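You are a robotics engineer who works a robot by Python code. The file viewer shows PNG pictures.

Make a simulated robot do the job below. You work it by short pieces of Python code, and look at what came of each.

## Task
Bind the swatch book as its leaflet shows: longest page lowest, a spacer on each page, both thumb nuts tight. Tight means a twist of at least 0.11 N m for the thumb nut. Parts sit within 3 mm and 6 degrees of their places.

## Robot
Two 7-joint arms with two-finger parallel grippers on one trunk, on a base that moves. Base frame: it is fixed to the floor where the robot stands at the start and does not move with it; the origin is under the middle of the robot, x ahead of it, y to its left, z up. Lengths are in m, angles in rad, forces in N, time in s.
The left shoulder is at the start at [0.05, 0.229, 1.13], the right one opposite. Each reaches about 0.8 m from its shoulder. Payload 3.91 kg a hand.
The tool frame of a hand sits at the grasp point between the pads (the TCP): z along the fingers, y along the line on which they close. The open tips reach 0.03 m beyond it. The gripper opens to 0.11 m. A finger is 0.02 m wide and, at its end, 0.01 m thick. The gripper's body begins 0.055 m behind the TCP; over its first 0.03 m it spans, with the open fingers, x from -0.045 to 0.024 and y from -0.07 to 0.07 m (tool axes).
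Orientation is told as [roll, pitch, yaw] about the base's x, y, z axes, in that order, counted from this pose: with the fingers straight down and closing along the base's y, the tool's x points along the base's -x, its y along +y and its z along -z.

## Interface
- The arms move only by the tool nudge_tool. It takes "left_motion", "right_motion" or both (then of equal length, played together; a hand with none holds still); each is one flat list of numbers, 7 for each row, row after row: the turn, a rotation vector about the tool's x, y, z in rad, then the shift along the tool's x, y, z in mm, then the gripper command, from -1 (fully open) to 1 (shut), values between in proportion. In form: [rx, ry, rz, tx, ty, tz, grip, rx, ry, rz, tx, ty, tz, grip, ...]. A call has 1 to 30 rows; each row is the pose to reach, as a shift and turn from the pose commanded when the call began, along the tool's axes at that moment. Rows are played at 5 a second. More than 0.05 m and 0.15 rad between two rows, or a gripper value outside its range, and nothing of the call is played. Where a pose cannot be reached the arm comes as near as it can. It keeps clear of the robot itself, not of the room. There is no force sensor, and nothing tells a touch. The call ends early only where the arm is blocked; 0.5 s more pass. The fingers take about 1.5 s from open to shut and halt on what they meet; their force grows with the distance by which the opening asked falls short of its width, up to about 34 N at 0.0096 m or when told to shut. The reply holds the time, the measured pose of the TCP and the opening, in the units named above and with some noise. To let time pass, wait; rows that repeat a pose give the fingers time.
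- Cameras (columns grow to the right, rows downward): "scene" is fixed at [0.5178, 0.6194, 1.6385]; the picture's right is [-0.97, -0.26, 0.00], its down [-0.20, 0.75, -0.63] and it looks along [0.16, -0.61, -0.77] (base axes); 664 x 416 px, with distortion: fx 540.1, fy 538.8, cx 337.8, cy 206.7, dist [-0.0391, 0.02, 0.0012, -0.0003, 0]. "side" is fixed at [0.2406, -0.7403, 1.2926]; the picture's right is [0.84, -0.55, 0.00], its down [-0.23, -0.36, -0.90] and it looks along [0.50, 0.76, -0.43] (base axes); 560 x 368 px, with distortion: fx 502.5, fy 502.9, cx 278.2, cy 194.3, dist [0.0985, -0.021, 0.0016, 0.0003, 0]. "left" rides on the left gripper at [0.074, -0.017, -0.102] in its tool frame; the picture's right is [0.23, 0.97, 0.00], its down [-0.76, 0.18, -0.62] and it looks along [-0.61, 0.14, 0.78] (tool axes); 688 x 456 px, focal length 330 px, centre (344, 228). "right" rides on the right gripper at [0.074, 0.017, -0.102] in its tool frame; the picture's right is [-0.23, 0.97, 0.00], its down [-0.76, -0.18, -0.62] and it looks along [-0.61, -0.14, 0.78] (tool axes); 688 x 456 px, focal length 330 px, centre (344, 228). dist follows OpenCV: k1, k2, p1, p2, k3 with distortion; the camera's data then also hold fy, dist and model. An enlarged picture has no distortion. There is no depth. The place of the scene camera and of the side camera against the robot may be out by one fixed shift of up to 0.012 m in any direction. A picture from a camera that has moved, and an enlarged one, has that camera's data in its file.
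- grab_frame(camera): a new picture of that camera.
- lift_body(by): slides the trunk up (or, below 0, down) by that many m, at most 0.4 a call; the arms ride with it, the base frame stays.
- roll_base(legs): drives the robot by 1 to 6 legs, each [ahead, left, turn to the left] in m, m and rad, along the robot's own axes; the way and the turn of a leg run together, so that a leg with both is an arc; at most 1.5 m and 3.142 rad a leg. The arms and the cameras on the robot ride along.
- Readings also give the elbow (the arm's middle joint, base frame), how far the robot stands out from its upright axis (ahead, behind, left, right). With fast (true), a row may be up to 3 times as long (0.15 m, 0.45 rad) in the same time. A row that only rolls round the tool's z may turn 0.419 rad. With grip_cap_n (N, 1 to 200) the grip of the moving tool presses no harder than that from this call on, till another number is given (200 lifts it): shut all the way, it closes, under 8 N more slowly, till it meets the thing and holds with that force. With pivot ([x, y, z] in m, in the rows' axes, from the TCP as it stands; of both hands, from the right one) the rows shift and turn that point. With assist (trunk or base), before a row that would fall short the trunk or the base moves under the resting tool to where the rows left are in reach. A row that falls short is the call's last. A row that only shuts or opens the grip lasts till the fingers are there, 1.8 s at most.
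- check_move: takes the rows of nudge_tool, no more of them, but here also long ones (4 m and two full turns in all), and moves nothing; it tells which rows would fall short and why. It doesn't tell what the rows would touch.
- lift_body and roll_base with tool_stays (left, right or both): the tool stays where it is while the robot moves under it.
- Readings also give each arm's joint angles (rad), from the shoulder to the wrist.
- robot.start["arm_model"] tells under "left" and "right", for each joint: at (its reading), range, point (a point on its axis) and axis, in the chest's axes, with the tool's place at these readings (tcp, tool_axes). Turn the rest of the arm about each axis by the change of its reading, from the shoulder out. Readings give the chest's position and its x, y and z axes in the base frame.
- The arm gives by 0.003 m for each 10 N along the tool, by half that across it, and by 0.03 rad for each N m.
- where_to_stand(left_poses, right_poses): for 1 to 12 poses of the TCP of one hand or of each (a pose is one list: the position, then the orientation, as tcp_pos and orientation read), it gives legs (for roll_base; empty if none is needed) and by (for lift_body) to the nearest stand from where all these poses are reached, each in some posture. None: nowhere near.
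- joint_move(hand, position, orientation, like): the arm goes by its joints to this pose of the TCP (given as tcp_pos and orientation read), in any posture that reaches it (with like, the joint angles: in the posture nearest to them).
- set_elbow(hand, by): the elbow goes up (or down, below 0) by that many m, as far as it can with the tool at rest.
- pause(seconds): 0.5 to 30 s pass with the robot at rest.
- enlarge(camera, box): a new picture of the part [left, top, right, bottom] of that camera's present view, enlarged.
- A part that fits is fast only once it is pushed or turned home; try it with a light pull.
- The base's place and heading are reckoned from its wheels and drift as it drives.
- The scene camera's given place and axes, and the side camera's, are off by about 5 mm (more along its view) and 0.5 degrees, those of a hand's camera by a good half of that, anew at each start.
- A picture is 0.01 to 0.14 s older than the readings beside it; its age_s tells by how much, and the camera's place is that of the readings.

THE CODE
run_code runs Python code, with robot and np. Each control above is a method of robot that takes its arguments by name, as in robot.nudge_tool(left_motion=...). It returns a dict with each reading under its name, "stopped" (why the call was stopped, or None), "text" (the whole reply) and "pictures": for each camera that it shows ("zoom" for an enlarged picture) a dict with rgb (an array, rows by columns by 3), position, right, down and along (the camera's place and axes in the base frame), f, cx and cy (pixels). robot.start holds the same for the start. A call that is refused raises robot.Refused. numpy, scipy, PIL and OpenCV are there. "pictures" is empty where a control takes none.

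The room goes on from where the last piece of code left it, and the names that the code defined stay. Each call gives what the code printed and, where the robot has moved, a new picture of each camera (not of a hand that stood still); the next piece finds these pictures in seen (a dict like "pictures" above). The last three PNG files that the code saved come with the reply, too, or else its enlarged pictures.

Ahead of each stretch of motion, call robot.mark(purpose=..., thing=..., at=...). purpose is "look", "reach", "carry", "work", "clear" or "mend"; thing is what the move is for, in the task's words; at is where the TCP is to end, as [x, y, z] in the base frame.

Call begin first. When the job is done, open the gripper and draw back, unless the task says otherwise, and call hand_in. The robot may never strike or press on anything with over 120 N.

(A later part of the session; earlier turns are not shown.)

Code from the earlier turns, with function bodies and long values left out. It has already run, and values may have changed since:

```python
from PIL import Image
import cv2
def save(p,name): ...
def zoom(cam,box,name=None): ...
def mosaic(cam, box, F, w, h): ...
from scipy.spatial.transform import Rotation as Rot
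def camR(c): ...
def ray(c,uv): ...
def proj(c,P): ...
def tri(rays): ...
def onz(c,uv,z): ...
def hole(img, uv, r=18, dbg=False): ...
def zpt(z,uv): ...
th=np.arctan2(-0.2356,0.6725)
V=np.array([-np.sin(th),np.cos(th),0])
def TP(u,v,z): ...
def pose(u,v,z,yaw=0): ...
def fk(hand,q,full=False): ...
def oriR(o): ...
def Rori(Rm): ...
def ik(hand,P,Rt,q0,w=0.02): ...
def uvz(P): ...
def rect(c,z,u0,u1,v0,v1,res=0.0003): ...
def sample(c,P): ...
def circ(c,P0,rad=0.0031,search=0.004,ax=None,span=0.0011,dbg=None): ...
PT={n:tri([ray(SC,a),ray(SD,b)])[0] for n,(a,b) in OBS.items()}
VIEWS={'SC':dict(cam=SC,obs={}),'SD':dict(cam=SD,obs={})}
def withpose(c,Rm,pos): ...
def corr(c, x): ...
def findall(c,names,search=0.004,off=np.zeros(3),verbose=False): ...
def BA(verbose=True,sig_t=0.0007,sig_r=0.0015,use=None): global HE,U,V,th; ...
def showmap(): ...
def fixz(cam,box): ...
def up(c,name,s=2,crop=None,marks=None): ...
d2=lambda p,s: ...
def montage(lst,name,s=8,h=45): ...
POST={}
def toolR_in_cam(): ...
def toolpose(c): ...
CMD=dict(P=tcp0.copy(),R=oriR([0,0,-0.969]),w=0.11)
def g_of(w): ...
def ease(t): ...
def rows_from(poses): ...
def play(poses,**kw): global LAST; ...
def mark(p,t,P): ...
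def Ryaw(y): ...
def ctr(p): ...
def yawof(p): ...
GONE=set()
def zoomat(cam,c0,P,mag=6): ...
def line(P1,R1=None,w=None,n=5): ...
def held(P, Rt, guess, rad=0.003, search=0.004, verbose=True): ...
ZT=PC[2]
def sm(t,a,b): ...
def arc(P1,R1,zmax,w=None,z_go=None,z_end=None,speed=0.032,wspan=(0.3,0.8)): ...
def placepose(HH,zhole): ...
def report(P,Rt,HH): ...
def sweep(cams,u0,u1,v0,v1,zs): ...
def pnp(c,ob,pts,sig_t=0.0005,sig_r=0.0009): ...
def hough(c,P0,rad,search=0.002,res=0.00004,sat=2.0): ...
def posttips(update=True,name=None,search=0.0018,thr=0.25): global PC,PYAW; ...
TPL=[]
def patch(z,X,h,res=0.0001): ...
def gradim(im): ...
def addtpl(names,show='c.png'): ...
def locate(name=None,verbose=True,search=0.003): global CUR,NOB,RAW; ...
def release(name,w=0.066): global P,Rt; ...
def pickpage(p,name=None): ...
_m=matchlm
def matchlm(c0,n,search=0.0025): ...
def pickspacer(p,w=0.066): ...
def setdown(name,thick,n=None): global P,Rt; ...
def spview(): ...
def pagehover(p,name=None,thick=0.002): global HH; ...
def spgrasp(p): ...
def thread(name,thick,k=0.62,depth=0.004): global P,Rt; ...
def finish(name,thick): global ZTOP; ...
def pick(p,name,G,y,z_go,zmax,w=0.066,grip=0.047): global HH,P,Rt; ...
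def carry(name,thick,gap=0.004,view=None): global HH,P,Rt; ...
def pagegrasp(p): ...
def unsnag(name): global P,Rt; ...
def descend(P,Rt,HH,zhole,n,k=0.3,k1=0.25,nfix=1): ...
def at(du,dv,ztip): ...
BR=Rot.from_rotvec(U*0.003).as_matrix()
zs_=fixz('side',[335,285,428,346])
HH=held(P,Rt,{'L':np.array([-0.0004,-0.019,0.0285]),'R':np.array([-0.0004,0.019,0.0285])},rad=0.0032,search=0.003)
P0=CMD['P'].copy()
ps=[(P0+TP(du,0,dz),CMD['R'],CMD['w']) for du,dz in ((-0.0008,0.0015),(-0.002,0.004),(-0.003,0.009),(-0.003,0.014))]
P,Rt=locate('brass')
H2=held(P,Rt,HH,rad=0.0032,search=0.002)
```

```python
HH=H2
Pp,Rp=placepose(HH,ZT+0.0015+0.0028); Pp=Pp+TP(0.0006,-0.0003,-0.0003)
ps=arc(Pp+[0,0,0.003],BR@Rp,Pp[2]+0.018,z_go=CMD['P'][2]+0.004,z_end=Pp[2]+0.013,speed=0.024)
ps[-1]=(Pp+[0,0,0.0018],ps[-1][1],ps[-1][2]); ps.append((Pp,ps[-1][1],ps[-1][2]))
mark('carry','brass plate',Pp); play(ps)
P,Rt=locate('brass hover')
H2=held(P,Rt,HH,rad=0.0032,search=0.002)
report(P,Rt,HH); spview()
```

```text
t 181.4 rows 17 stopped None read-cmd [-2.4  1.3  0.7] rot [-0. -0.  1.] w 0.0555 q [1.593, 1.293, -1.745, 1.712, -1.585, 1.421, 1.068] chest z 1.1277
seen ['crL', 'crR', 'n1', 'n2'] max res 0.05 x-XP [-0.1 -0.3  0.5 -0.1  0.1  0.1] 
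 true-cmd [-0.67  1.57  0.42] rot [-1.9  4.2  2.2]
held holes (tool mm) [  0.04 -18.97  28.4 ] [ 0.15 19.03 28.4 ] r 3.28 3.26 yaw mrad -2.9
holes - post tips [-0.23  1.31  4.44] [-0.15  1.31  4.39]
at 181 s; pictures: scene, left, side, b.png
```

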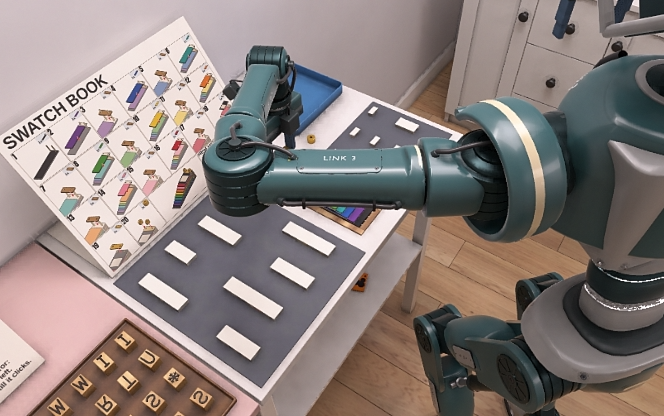

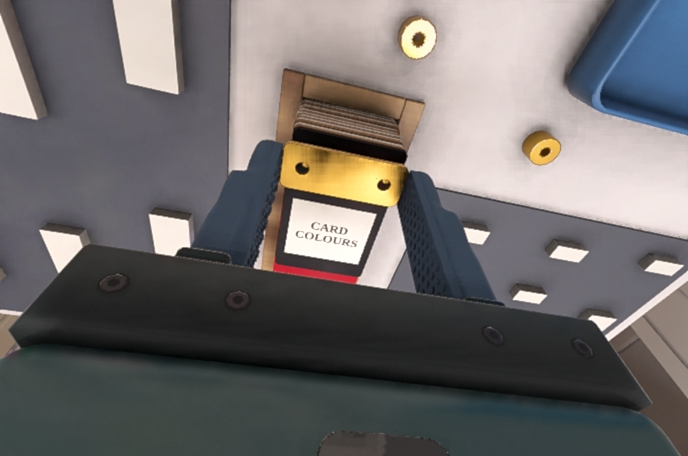

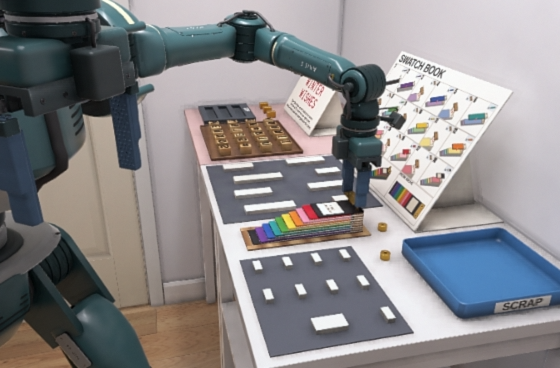

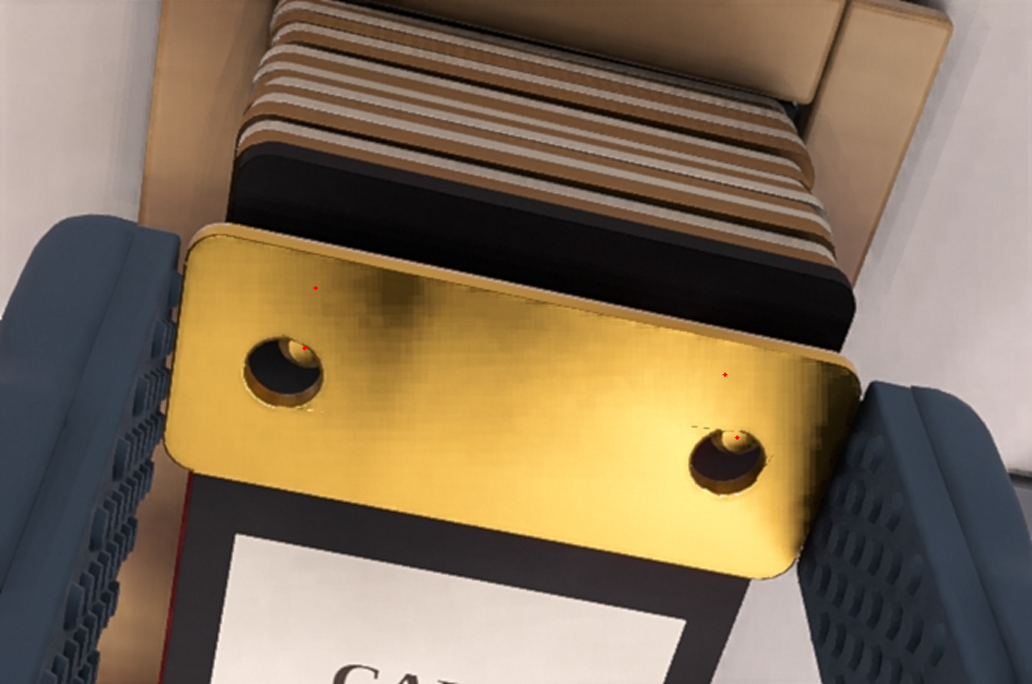

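```python
MEANE=np.array([-0.0007,0.0002,0.0005])
ps=descend(P,Rt,HH,0.8497,5,k=0.45,k1=0.4)
mark('carry','brass plate',ps[-1][0]); play(ps)
P,Rt=locate('brass down'); report(P,Rt,HH); posttips(name='b.png',thr=0.45,update=False)
up(fixz('side',[305,180,398,241]),'a.png',1.5)
```

```text
sideways [ 0.21 -0.55] [ 0.21 -0.48] down -14.0
t 182.7 rows 5 stopped None read-cmd [-2.1 -0.3  0.5] rot [-0. -0.  3.] w 0.0555 q [1.564, 1.283, -1.754, 1.705, -1.599, 1.384, 1.075] chest z 1.1277
seen ['crL', 'crR', 'n1', 'n2'] max res 0.04 x-XP [-0.3  0.1 -0.  -0.1  0.6 -0.2] 
 true-cmd [-1.37  0.01  0.2 ] rot [-2.4  1.7  3.2]
holes - post tips [-0.74 -0.7  -9.76] [-0.68 -0.7  -9.78]
tips ['L [815.55 198.96] 0.88', 'R [815.67 161.  ] 0.93'] PC [815.59 180.16 859.21] yaw mrad 2.0
at 183 s; pictures: scene, left, side, b.png, a.png
```

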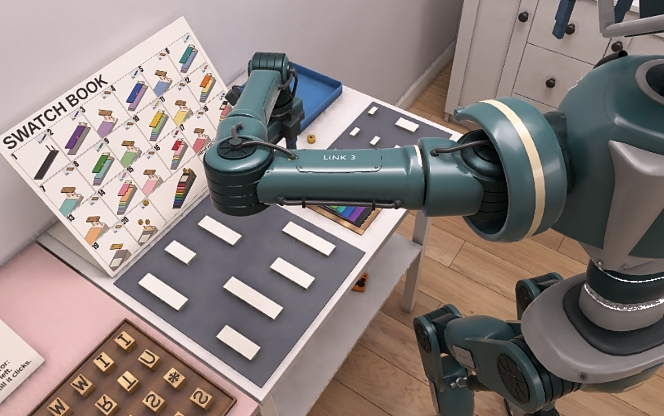

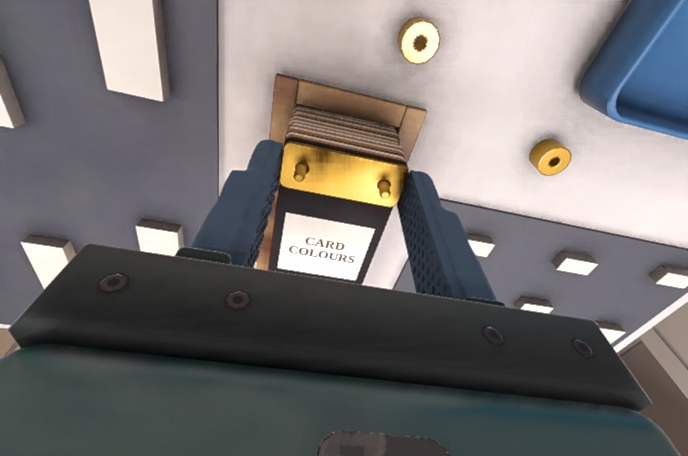

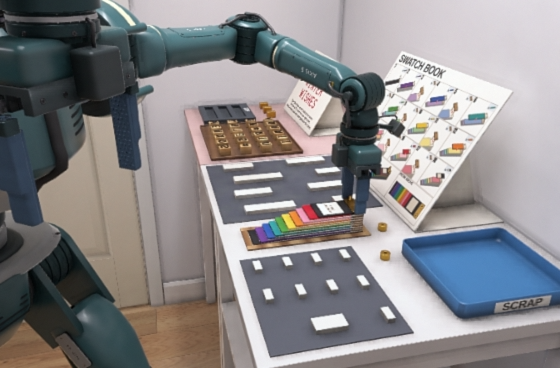

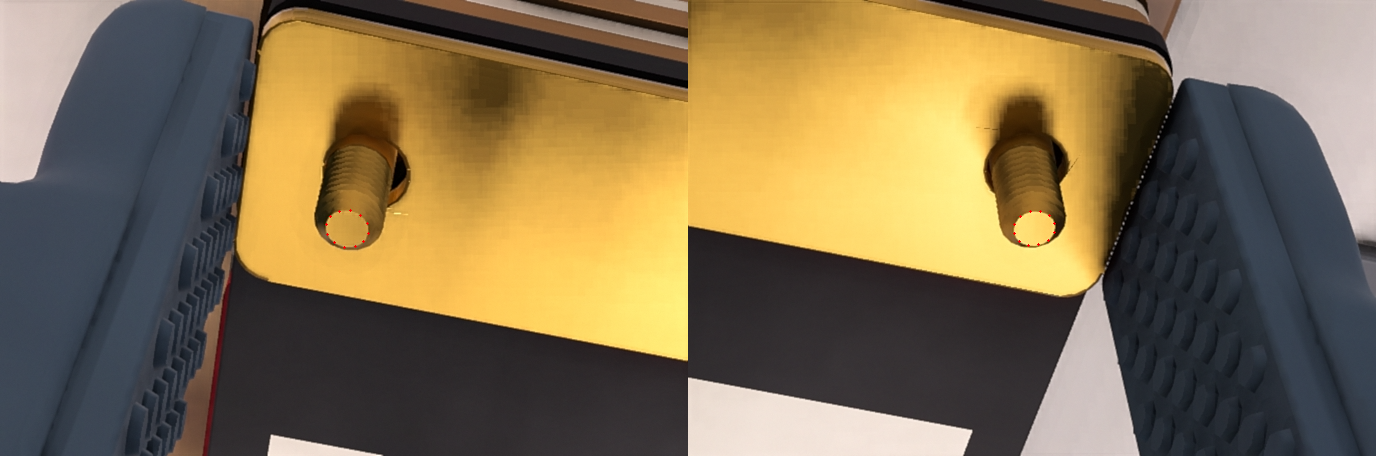

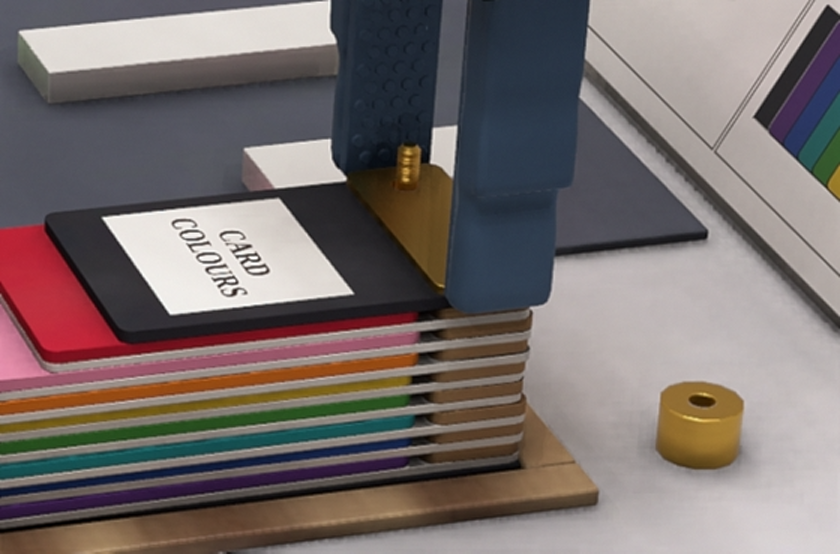

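```python
release('brass plate',w=0.064); ZTOP=0.8495
def matchlm(c0,n,search=0.0025):
    cand=[t for t in TPL if t[0]==n]
    if n.startswith('cr') or n in('blk','matBL'):
        if not cand: return None
        t=min(cand,key=lambda t:np.linalg.norm(t[1]-c0['position'])); d=np.abs(uvz(t[1]-c0['position']))
        if d[0]>0.012 or d[1]>(0.026 if n.startswith('cr') else 0.012): return None
    return _m(c0,n,search)
# nut size, from the nut that stays in view
zz=corr(zoomat('left',CUR,PT['nut2']),CUR['x'])
print([(r_,round(hough(zz,PT['nut2'],r_/1000,0.001,res=0.00006)[1],2)) for r_ in (2.6,2.7,2.8,2.9,3.0,3.2,3.4,8.2,8.4,8.5,8.6,8.7,8.8,8.9)])
up(fixz('side',[305,180,398,241]),'a.png',1.5)
G=PT['nut1'].copy(); G[2]=0.8048+0.030; G=G-TP(-0.0006,0.0005,0)
ps=arc(G+[0,0,0.003],BR@Ryaw(th+np.pi),0.902,w=0.030,z_go=0.892,z_end=G[2]+0.040,speed=0.024,wspan=(0.3,1.0))
ps[-1]=(G+[0,0,0.002],ps[-1][1],ps[-1][2]); ps.append((G,ps[-1][1],ps[-1][2]))
for p_ in ps: print((uvz(p_[0])*1000).round(1),round(p_[2]*1000))
print(robot.check_move(left_motion=rows_from(ps))['text'])
```

```text
t 183.3 rows 1 stopped None read-cmd [-2.1 -0.3  0.4] rot [-0. -0.  3.] w 0.0633 q [1.564, 1.283, -1.756, 1.705, -1.599, 1.384, 1.075] chest z 1.1277
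seen ['crL', 'crR', 'n1', 'n2'] max res 0.04 x-XP [-0.2 -0.1 -0.1 -0.1  0.3  0.1] 
 true-cmd [-1.35  0.03 -0.26] rot [-2.4  1.6  3.1]
tips ['L [815.55 199.  ] 0.87', 'R [815.63 161.  ] 0.94'] PC [815.59 180.   859.21] yaw mrad 2.0
[(2.6, 0.5), (2.7, 0.59), (2.8, 0.79), (2.9, 0.82), (3.0, 0.76), (3.2, 0.61), (3.4, 0.61), (8.2, 0.8), (8.4, 0.79), (8.5, 0.8), (8.6, 0.8), (8.7, 0.83), (8.8, 0.82), (8.9, 0.79)]
[816.4 179.3 889.2] 64
[826.4 174.9 901.9] 64
[844.6 166.9 900.4] 55
[862.1 159.2 890.1] 34
[869.6 155.9 874.1] 30
[869.6 155.9 857. ] 30
[869.6 155.9 843.4] 30
[869.6 155.9 836.8] 30
[869.6 155.9 834.8] 30
every row is in reach
at 183 s; pictures: scene, left, side, b.png, a.png
```

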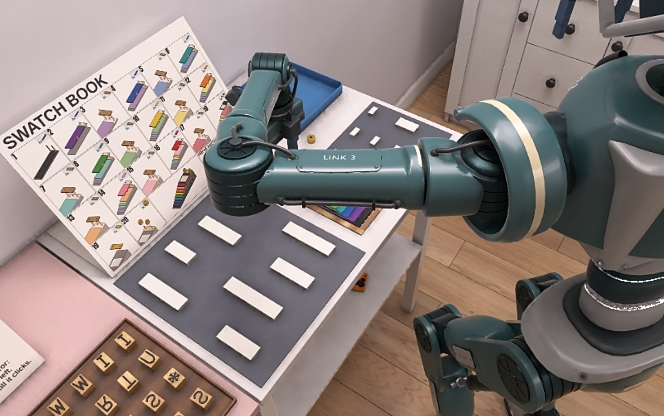

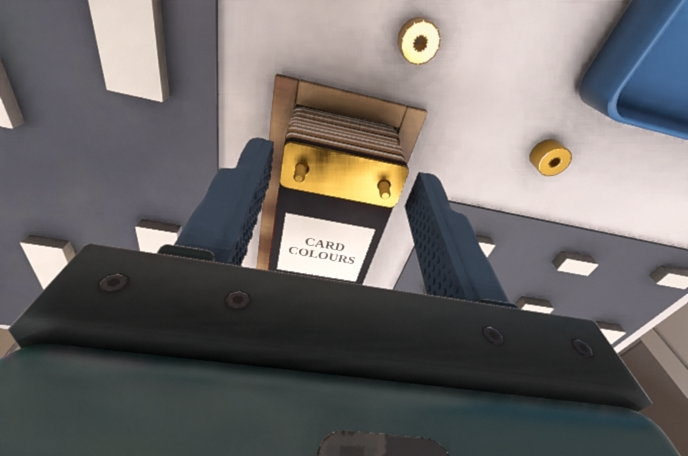

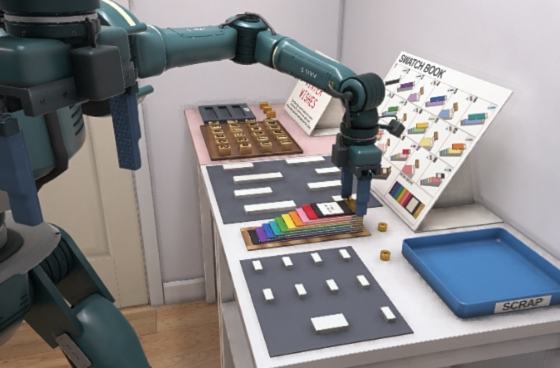

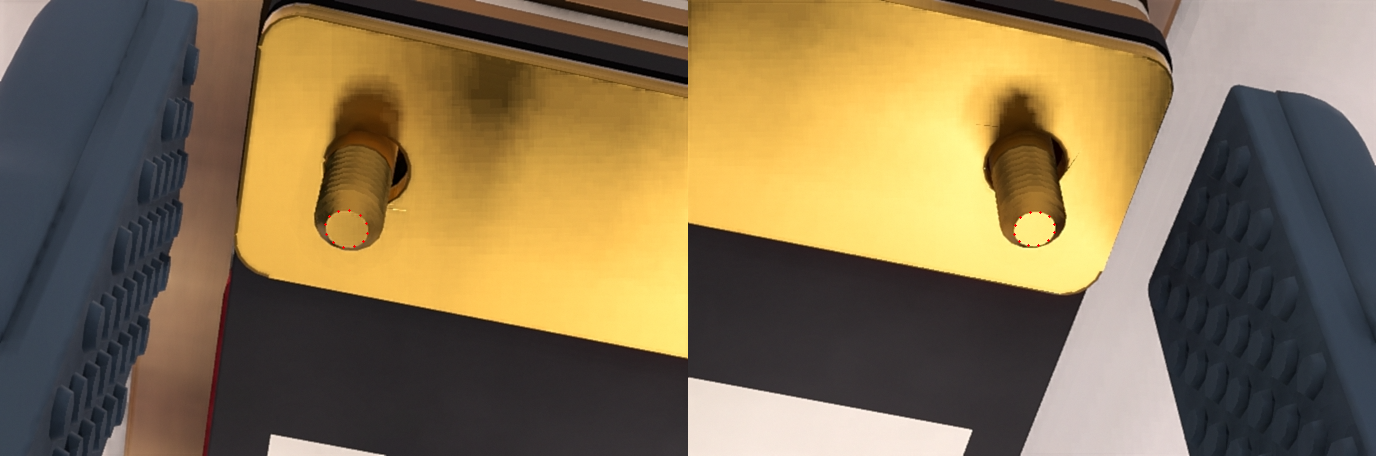

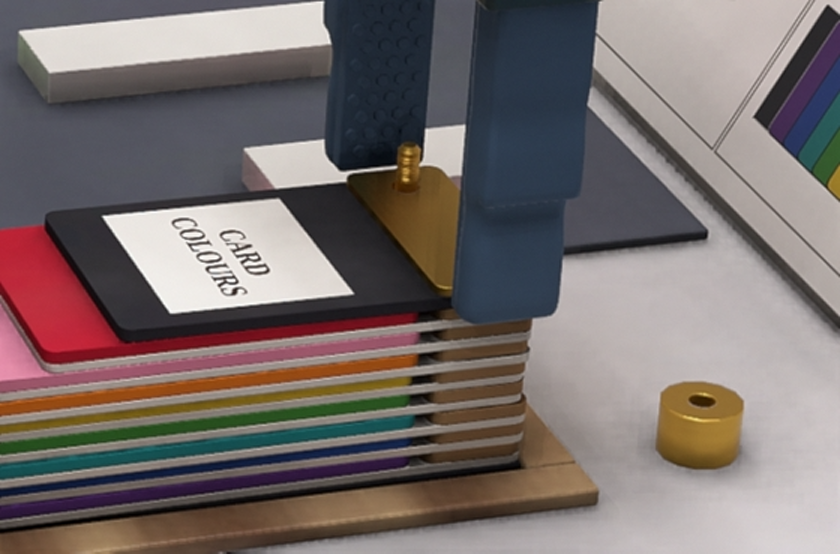

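```python
ps.append((G,ps[-1][1],0.0))
mark('reach','thumb nut',G); r=play(ps,grip_cap_n=16); GONE.add('n1')
P,Rt=locate('nut pick')
def nutfind(Q,name=None,search=0.002,show=None):
    """centre of the nut's top face near Q (plane through Q), and its turn modulo 22.5 deg"""
    z=corr(zoomat('left',CUR,Q),CUR['x'])
    C,s1=hough(z,Q,0.00288,search,res=0.00005)
    C2,s2=hough(z,C,0.0086,0.0012,res=0.00006)
    im,ok=patch(z,C,0.012,res=0.00004); im=im.astype(np.uint8).copy()
    if name: Image.fromarray(np.hstack([im,cv2.resize(z['rgb'],None,fx=601/456,fy=601/456)[:601]])).save(name)
    return C,s1,C2,s2
C,s1,C2,s2=nutfind(PT['nut1'],'b.png'); print(uvz(C)*1000,s1,uvz(C2)*1000,s2); print('in tool',Rt.T@(C-P)*1000,Rt.T@(C2-P)*1000)
up(fixz('side',[335,185,428,246]),'a.png',1.5)
```

```text
t 186.8 rows 10 stopped None read-cmd [-2.1 -0.1  0.1] rot [ 2.  3. -2.] w 0.0166 q [1.504, 1.086, -1.808, 1.377, -1.543, 1.279, 0.937] chest z 1.1255
seen [] max res None x-XP [0. 0. 0. 0. 0. 0.] 
 true-cmd [-0.16 -1.07 -0.16] rot [-0.9  3.5  0.4]
[868.9634 154.9305 812.0131] 0.7250229120254517 [869.2034 154.4505 812.0131] 0.6104774475097656
in tool [-0.3636 -0.0275 22.6267] [-0.1238  0.4526 22.6248]
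at 187 s; pictures: scene, left, side, b.png, a.png
```

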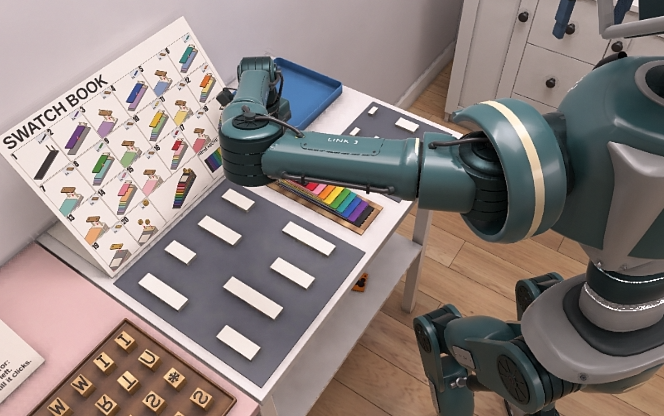

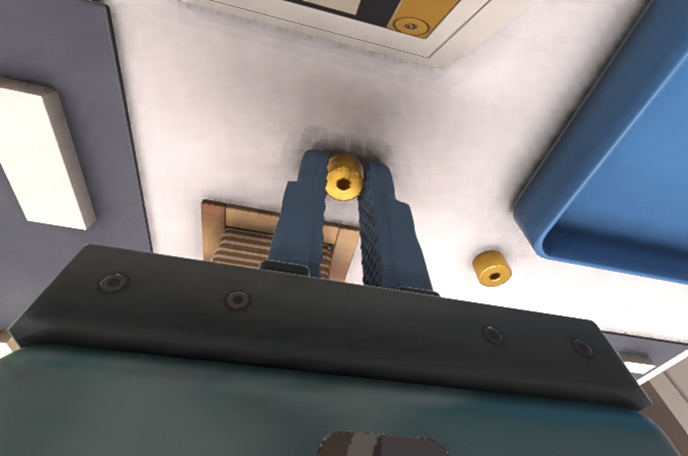

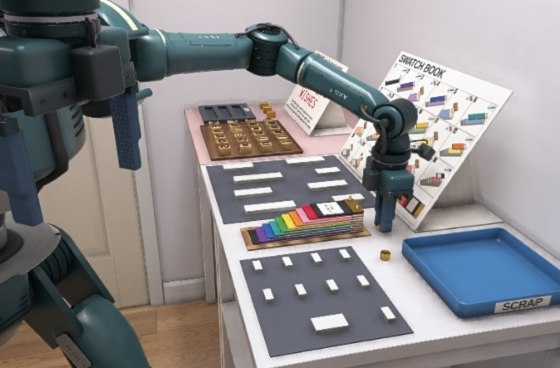

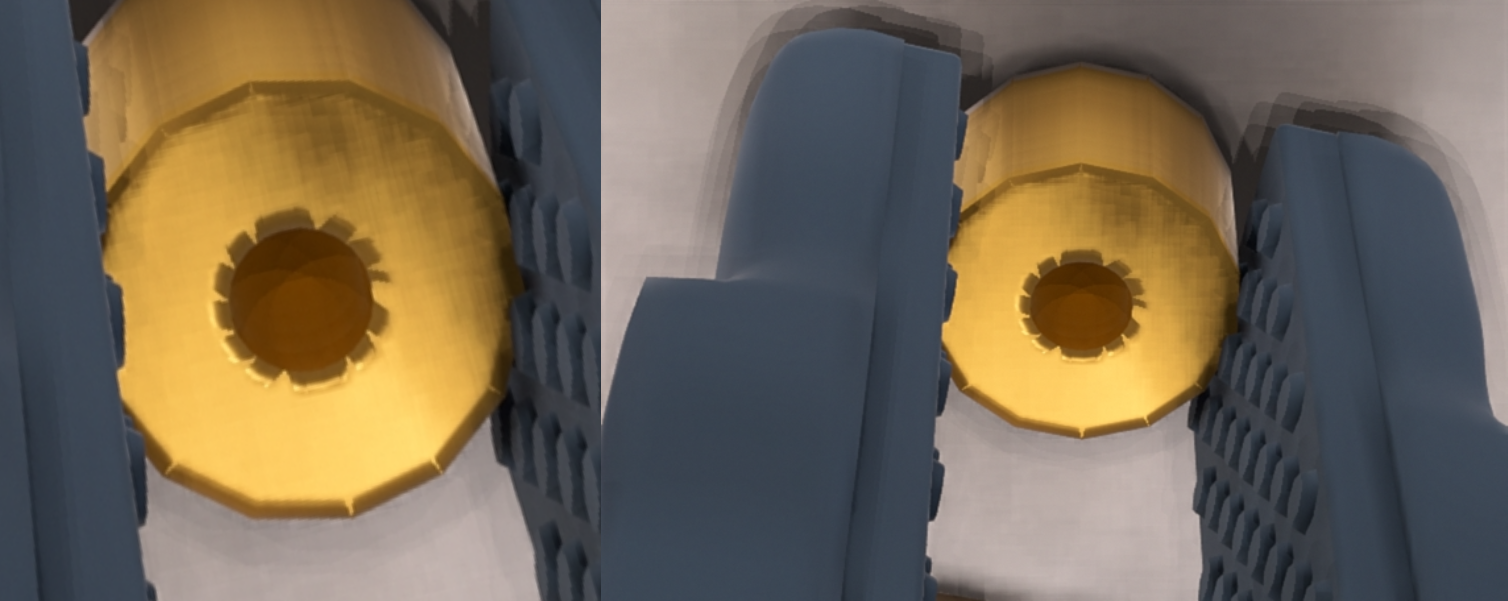

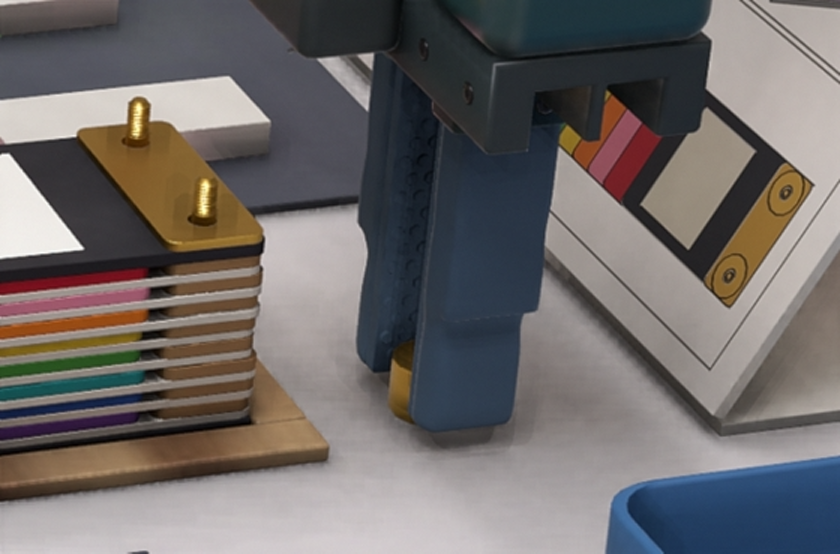

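```python
NT=Rt.T@(C-P); NT[1]=0
def nutcarry(side):
    global P,Rt
    Rw=Ryaw(th+np.pi); Pp=POST['post'+side]+[0,0,0.010+0.0028]-Rw@NT-TP(-0.0007,0.0004,0.0004)
    ps=arc(Pp+[0,0,0.003],BR@Rw,Pp[2]+0.014,z_go=CMD['P'][2]+0.040,z_end=Pp[2]+0.011,speed=0.024)
    ps[-1]=(Pp+[0,0,0.0018],ps[-1][1],ps[-1][2]); ps.append((Pp,ps[-1][1],ps[-1][2]))
    for p_ in ps: print((uvz(p_[0])*1000).round(0),end=' ')
    return ps
ps=nutcarry('L')
# the nut's underside must be above the posts before it is over the book
assert all(p_[0][2]-0.0326>0.861 for p_ in ps if uvz(p_[0])[0]<0.8155+0.011+0.016)
mark('carry','thumb nut',ps[-1][0]); play(ps)
P,Rt=locate('nut hover')
C,s1,C2,s2=nutfind(P+Rt@NT,'b.png'); print('in tool',Rt.T@(C-P)*1000,s1)
print('nut - post',uvz(C-POST['postL'])*1000)
Q=POST['postR']; zz=corr(zoomat('left',CUR,Q),CUR['x']); Qn,s_=hough(zz,Q,0.0015); print('right tip',uvz(Qn-Q)*1000,s_)
up(fixz('side',[305,175,398,236]),'a.png',1.5)
```

```text
[870. 156. 842.] [870. 156. 861.] [866. 159. 882.] [850. 172. 900.] [831. 187. 908.] [818. 198. 907.] [817. 199. 901.] [817. 199. 896.] [817. 199. 894.] t 189.0 rows 9 stopped None read-cmd [-3.  -0.4  1.4] rot [-1.  1. -0.] w 0.0166 q [1.613, 1.339, -1.752, 1.728, -1.583, 1.433, 1.037] chest z 1.1255
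seen ['crL', 'crR', 'n2'] max res 0.06 x-XP [ 0.2  0.   0.4 -0.  -0.1 -0.9] 
 true-cmd [-1.28 -1.02  1.18] rot [-2.5  2.7 -0.3]
in tool [-0.3636 -0.     22.6267] 0.6144363284111023
nut - post [-0.644  -1.4128 13.5771]
right tip [ 0.16 -0.04  0.  ] 0.9382637739181519
at 189 s; pictures: scene, left, side, b.png, a.png
```

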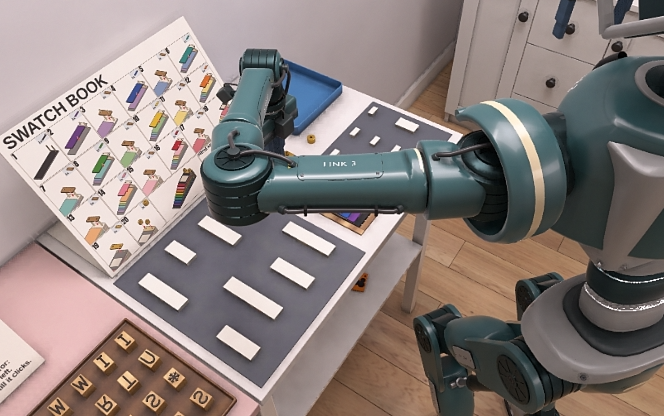

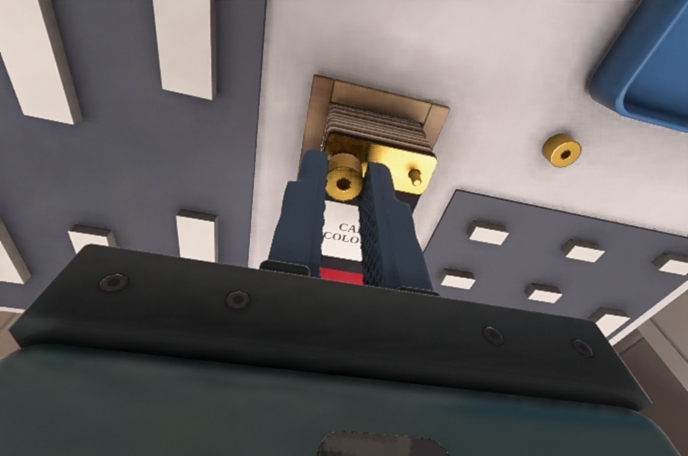

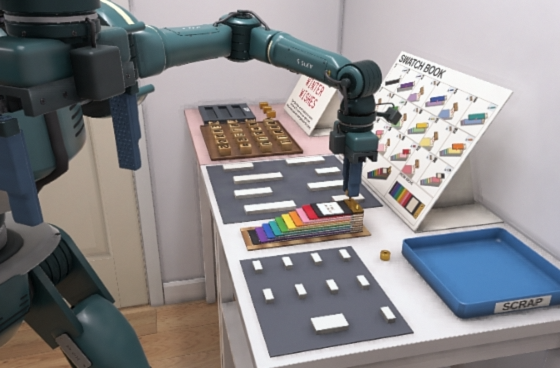

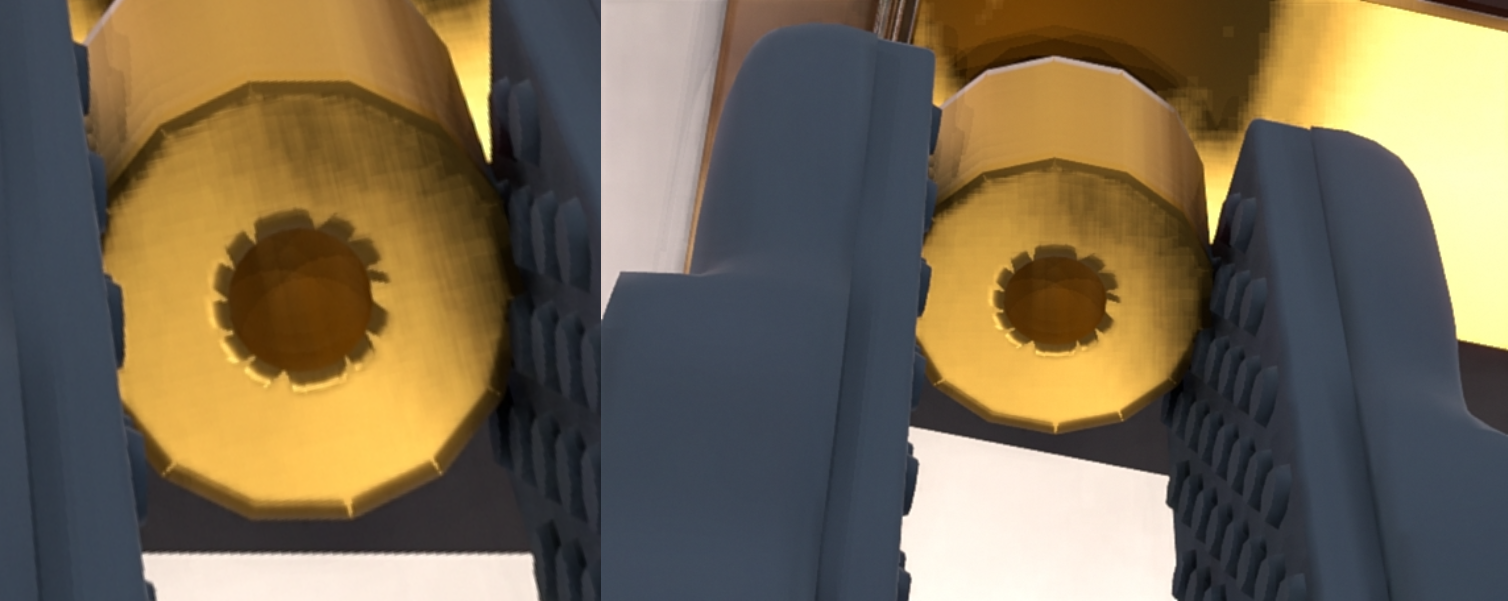

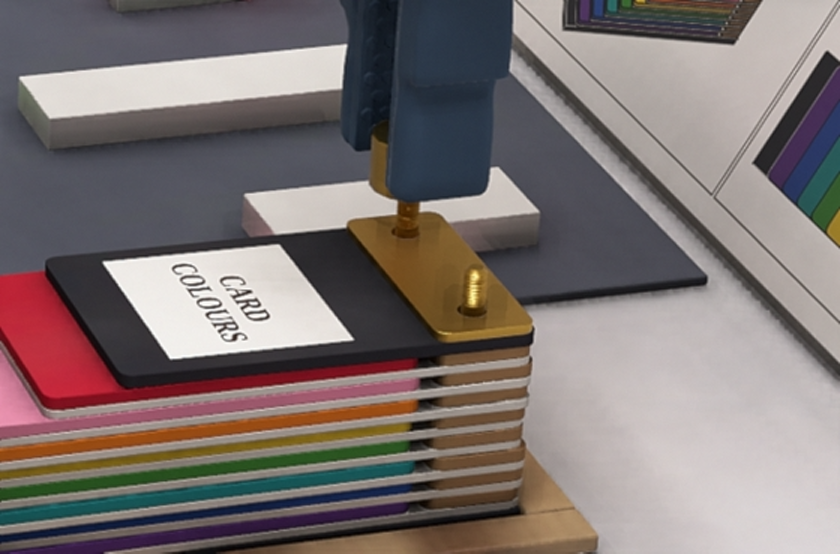

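```python
def nutstate(side,name='b.png'):
    global P,Rt
    P,Rt=locate('nut'); N_=P+Rt@NT
    print('nut top - post tip (as held)',(uvz(N_-POST['post'+side])*1000).round(2))
    C,s1,C2,s2=nutfind(N_,name); print('nut seen in tool',(Rt.T@(C-P)*1000).round(2),round(s1,2))
def nutdown(side,depth,k=0.45,n=5):
    e=uvz(P-CMD['P']); ef=(1-k)*MEANE+k*e; N_=CMD['P']+TP(*ef)+Rt@NT
    d=POST['post'+side]+[0,0,0.010-depth]-N_; print('move',uvz(d)*1000)
    return [(CMD['P']+d*np.array([1,1,ease(i/n)]),CMD['R'],CMD['w']) for i in range(1,n+1)]
MEANE=np.array([-0.0008,0.0001,0.0004])
ps=nutdown('L',0.004)
mark('carry','thumb nut',ps[-1][0]); play(ps)
nutstate('L')
up(fixz('side',[315,180,408,241]),'a.png',1.5)
```

```text
move [ 0.3778  0.795  -7.1503]
t 190.2 rows 5 stopped None read-cmd [-1.2  0.3  2.8] rot [ 0.  3. -2.] w 0.0166 q [1.599, 1.337, -1.756, 1.719, -1.587, 1.417, 1.028] chest z 1.1255
seen ['crL', 'crR', 'n2'] max res 0.06 x-XP [ 0.1  0.  -0.1  0.5 -0.3  0.8] 
 true-cmd [-0.83 -0.36  1.72] rot [-2.9  3.9 -0.8]
nut top - post tip (as held) [0.16 0.04 6.97]
nut seen in tool [-0.51 -0.05 22.63] 0.51
at 190 s; pictures: scene, left, side, b.png, a.png
```

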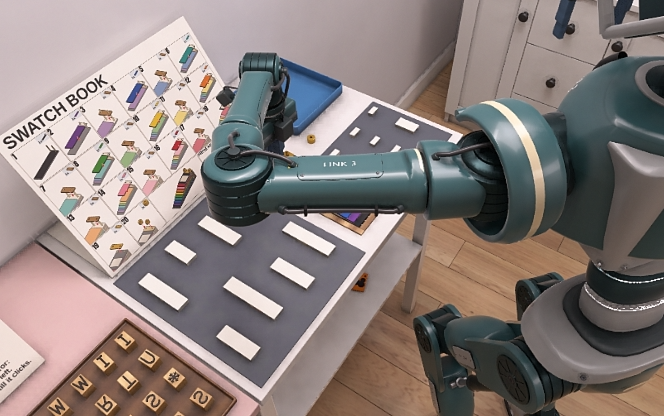

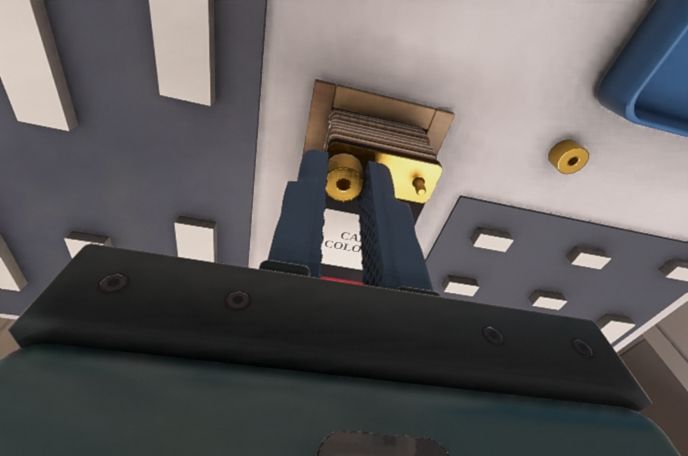

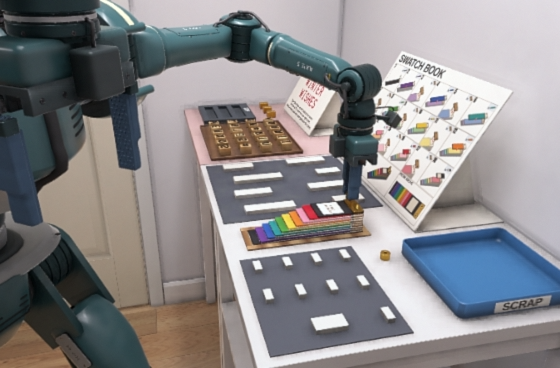

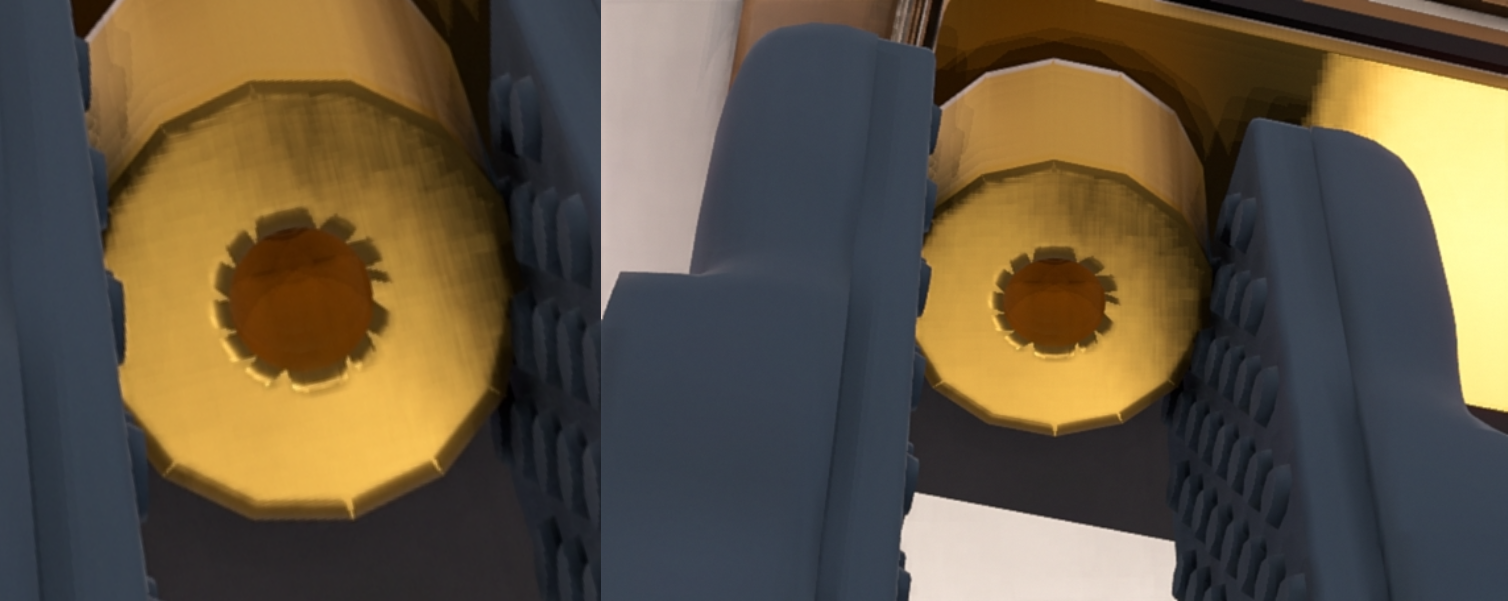

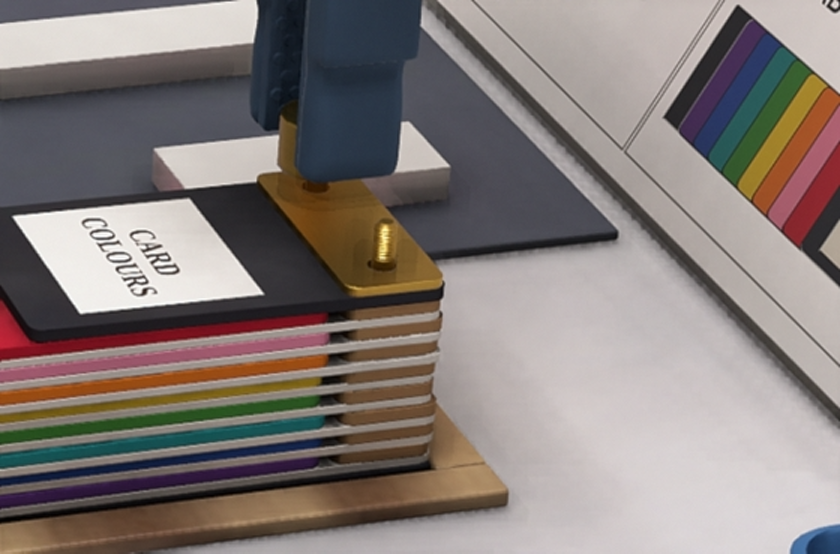

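```python
def turnrows(ang,dz=0,w=None,step=0.39,piv=None,lat=None):
    """ang>0: clockwise from above (about the tool's z); piv: point in the tool that stays put"""
    n=int(np.ceil(abs(ang)/step))+1; v=np.ones(n); v[0]=v[-1]=0.5; s=np.cumsum(v)/v.sum(); out=[]
    piv=np.zeros(3) if piv is None else np.array([piv[0],piv[1],0]); lat=np.zeros(3) if lat is None else lat
    for t in s:
        Rn=CMD['R']@Rot.from_euler('z',ang*t).as_matrix()
        out.append((CMD['P']+CMD['R']@piv-Rn@piv+CMD['R'][:,2]*dz*t+lat*t,Rn,CMD['w'] if w is None else w))
    return out
ps=turnrows(3.85,dz=0.0012,piv=NT)
print(robot.check_move(left_motion=rows_from(ps))['text'])
mark('work','thumb nut',ps[-1][0])
try:
    play(ps); done=True
except robot.Refused as ex:
    print('refused',ex); done=False
if done:
    nutstate('L'); up(fixz('side',[315,180,408,241]),'a.png',1.5); print(LAST['text'])
```

```text
every row is in reach
t 192.9 rows 11 stopped None read-cmd [-2.2  0.2  1.9] rot [-6.  1. -3.] w 0.0166 q [1.623, 1.342, -1.789, 1.724, -1.583, 1.403, -2.824] chest z 1.1256
seen [] max res None x-XP [0. 0. 0. 0. 0. 0.] 
 true-cmd [-1.77  1.58  2.04] rot [-4.2 -2.4 -3.3]
nut top - post tip (as held) [-0.64  1.95  6.09]
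nut seen in tool [-0.43 -0.01 22.63] 0.89
clock: 192.9
left_tcp_pos: [0.8355, -0.0685, 0.8878]
left_orientation: [-0.002, -0.003, -1.034]
left_width: 0.0166
left_joint angles: [1.623, 1.342, -1.789, 1.724, -1.583, 1.403, -2.824]
left_elbow: [0.7548, 0.2164, 1.1254]
right_tcp_pos: [0.3134, -0.3109, 1.1227]
right_orientation: [0.001, -0.002, -0.972]
right_width: 0.1101
right_joint angles: [1.726, 0.641, -1.068, 2.066, -1.143, 2.014, -1.585]
right_elbow: [0.0795, -0.4454, 1.1768]
left joints allow a turn about the tool's z of: [0.175, -5.76]
trunk travel left (down, up): [-0.347, 0.156]
robot x, y, heading: [0.24, 0.0333, -0.967]
stands out: [0.467, 0.295, 0.585, 0.47]
chest position: [0.2381, 0.0339, 1.1256]
chest axes: [[0.5645, -0.8254, 0.0004], [0.8254, 0.5645, 0.0005], [-0.0006, 0.0001, 1.0]]
at 193 s; pictures: scene, left, side, b.png, a.png
```

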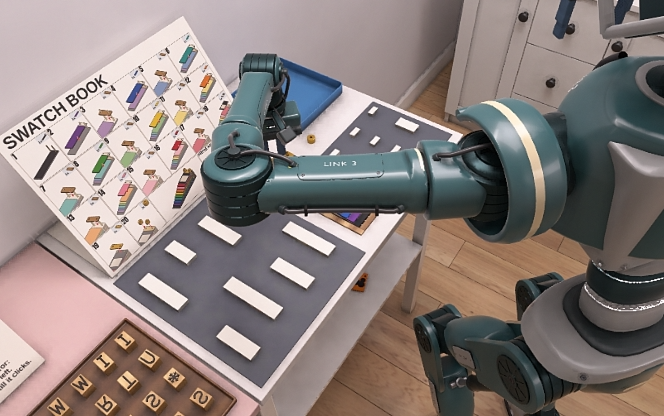

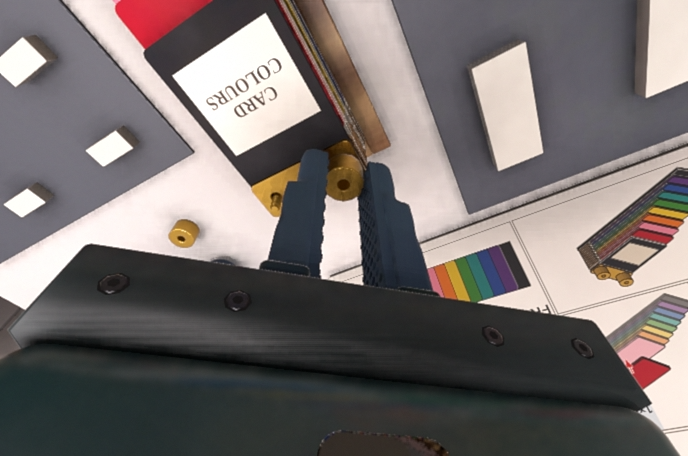

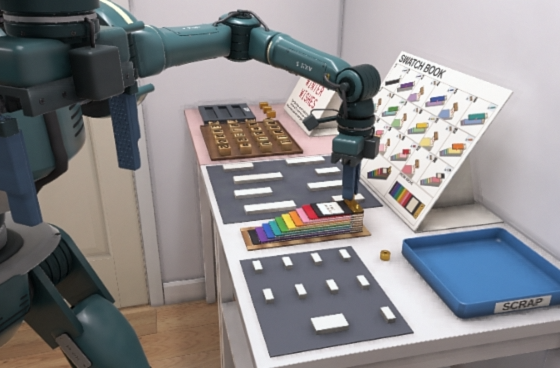

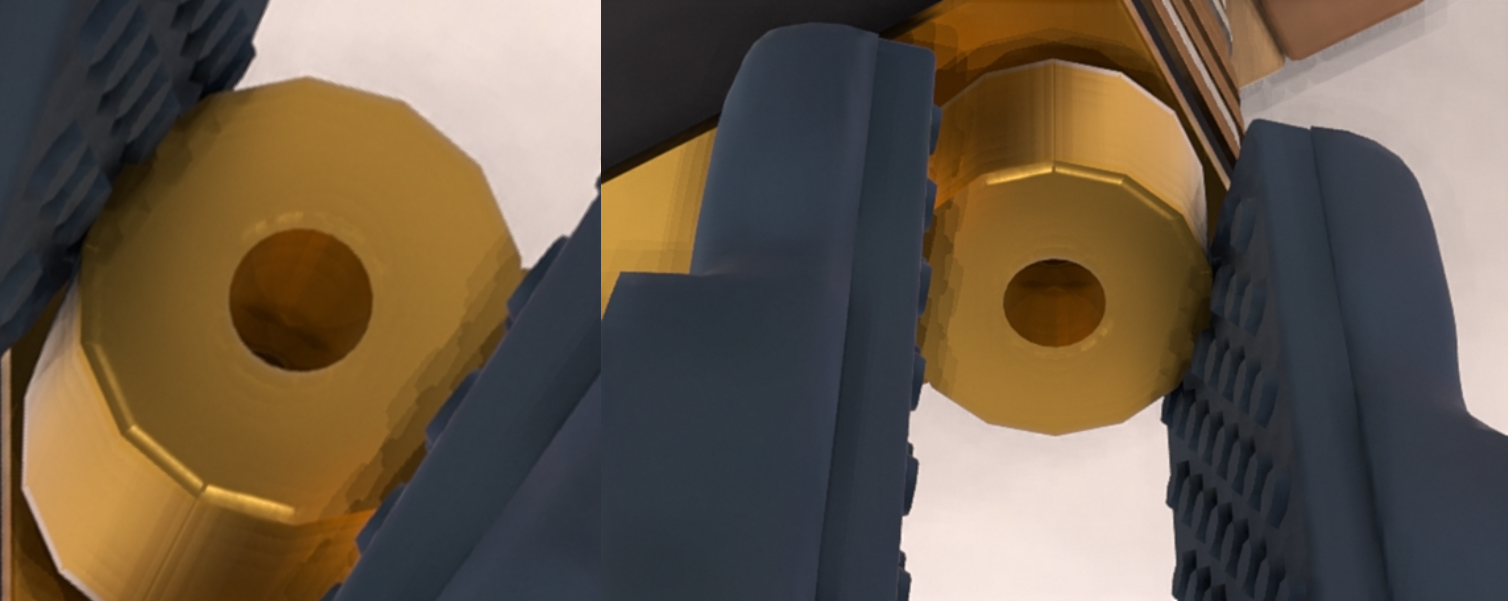

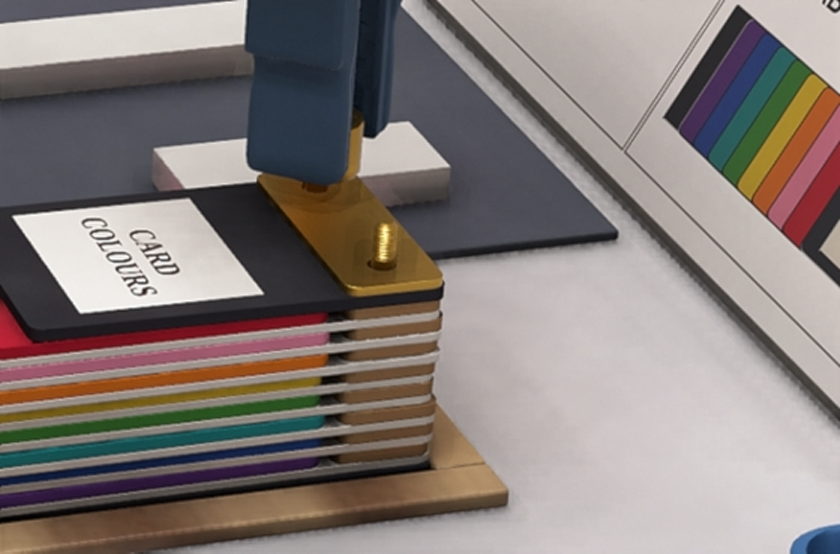

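```python
mark('work','thumb nut',CMD['P']); play([(CMD['P'],CMD['R'],0.026)])
P,Rt=locate('nut')
def nutrays(Q):
    zh=corr(zoomat('left',CUR,Q),CUR['x']); C,s1=hough(zh,Q,0.00288,0.003,res=0.00005); return zh,C,s1
zh,C,s1=nutrays(POST['postL']+[0,0,0.0062]); print('nut in tool',Rt.T@(C-P)*1000,s1)
sd=corr(robot.start['pictures']['side'],VIEWS['SD']['x'])
def sidez(side): return corr(zoomat('side',sd,POST['post'+side]),VIEWS['SD']['x'])
def sideview(side,name='a.png',marks=None):
    z=sidez(side); uv=proj(z,POST['post'+side]); 
    up(z,name,5,crop=(uv[0]-90,uv[1]-80,uv[0]+110,uv[1]+90),marks=None if marks is None else [proj(z,m) for m in marks]); return z
dS=(POST['postL']-sd['position']); dS[2]=0; dS/=np.linalg.norm(dS); sS=np.array([dS[1],-dS[0],0])
z=sideview('L',marks=[POST['postL']+sS*0.0089+[0,0,dz/1000] for dz in (-9.7,-6,-4,-2,0,2,4,6,8)])
up(zh,'b.png',1.5)
```

```text
t 193.9 rows 1 stopped None read-cmd [-0.4  0.9 -0.7] rot [ 0.  2. -3.] w 0.0256 q [1.621, 1.339, -1.791, 1.721, -1.585, 1.403, -2.824] chest z 1.1255
seen [] max res None x-XP [0. 0. 0. 0. 0. 0.] 
 true-cmd [-1.66  1.25  0.2 ] rot [ 0.6  0.2 -3.3]
nut in tool [-0.7066 -1.1857 20.6733] 0.8809150457382202
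at 194 s; pictures: scene, left, side, a.png, b.png
```

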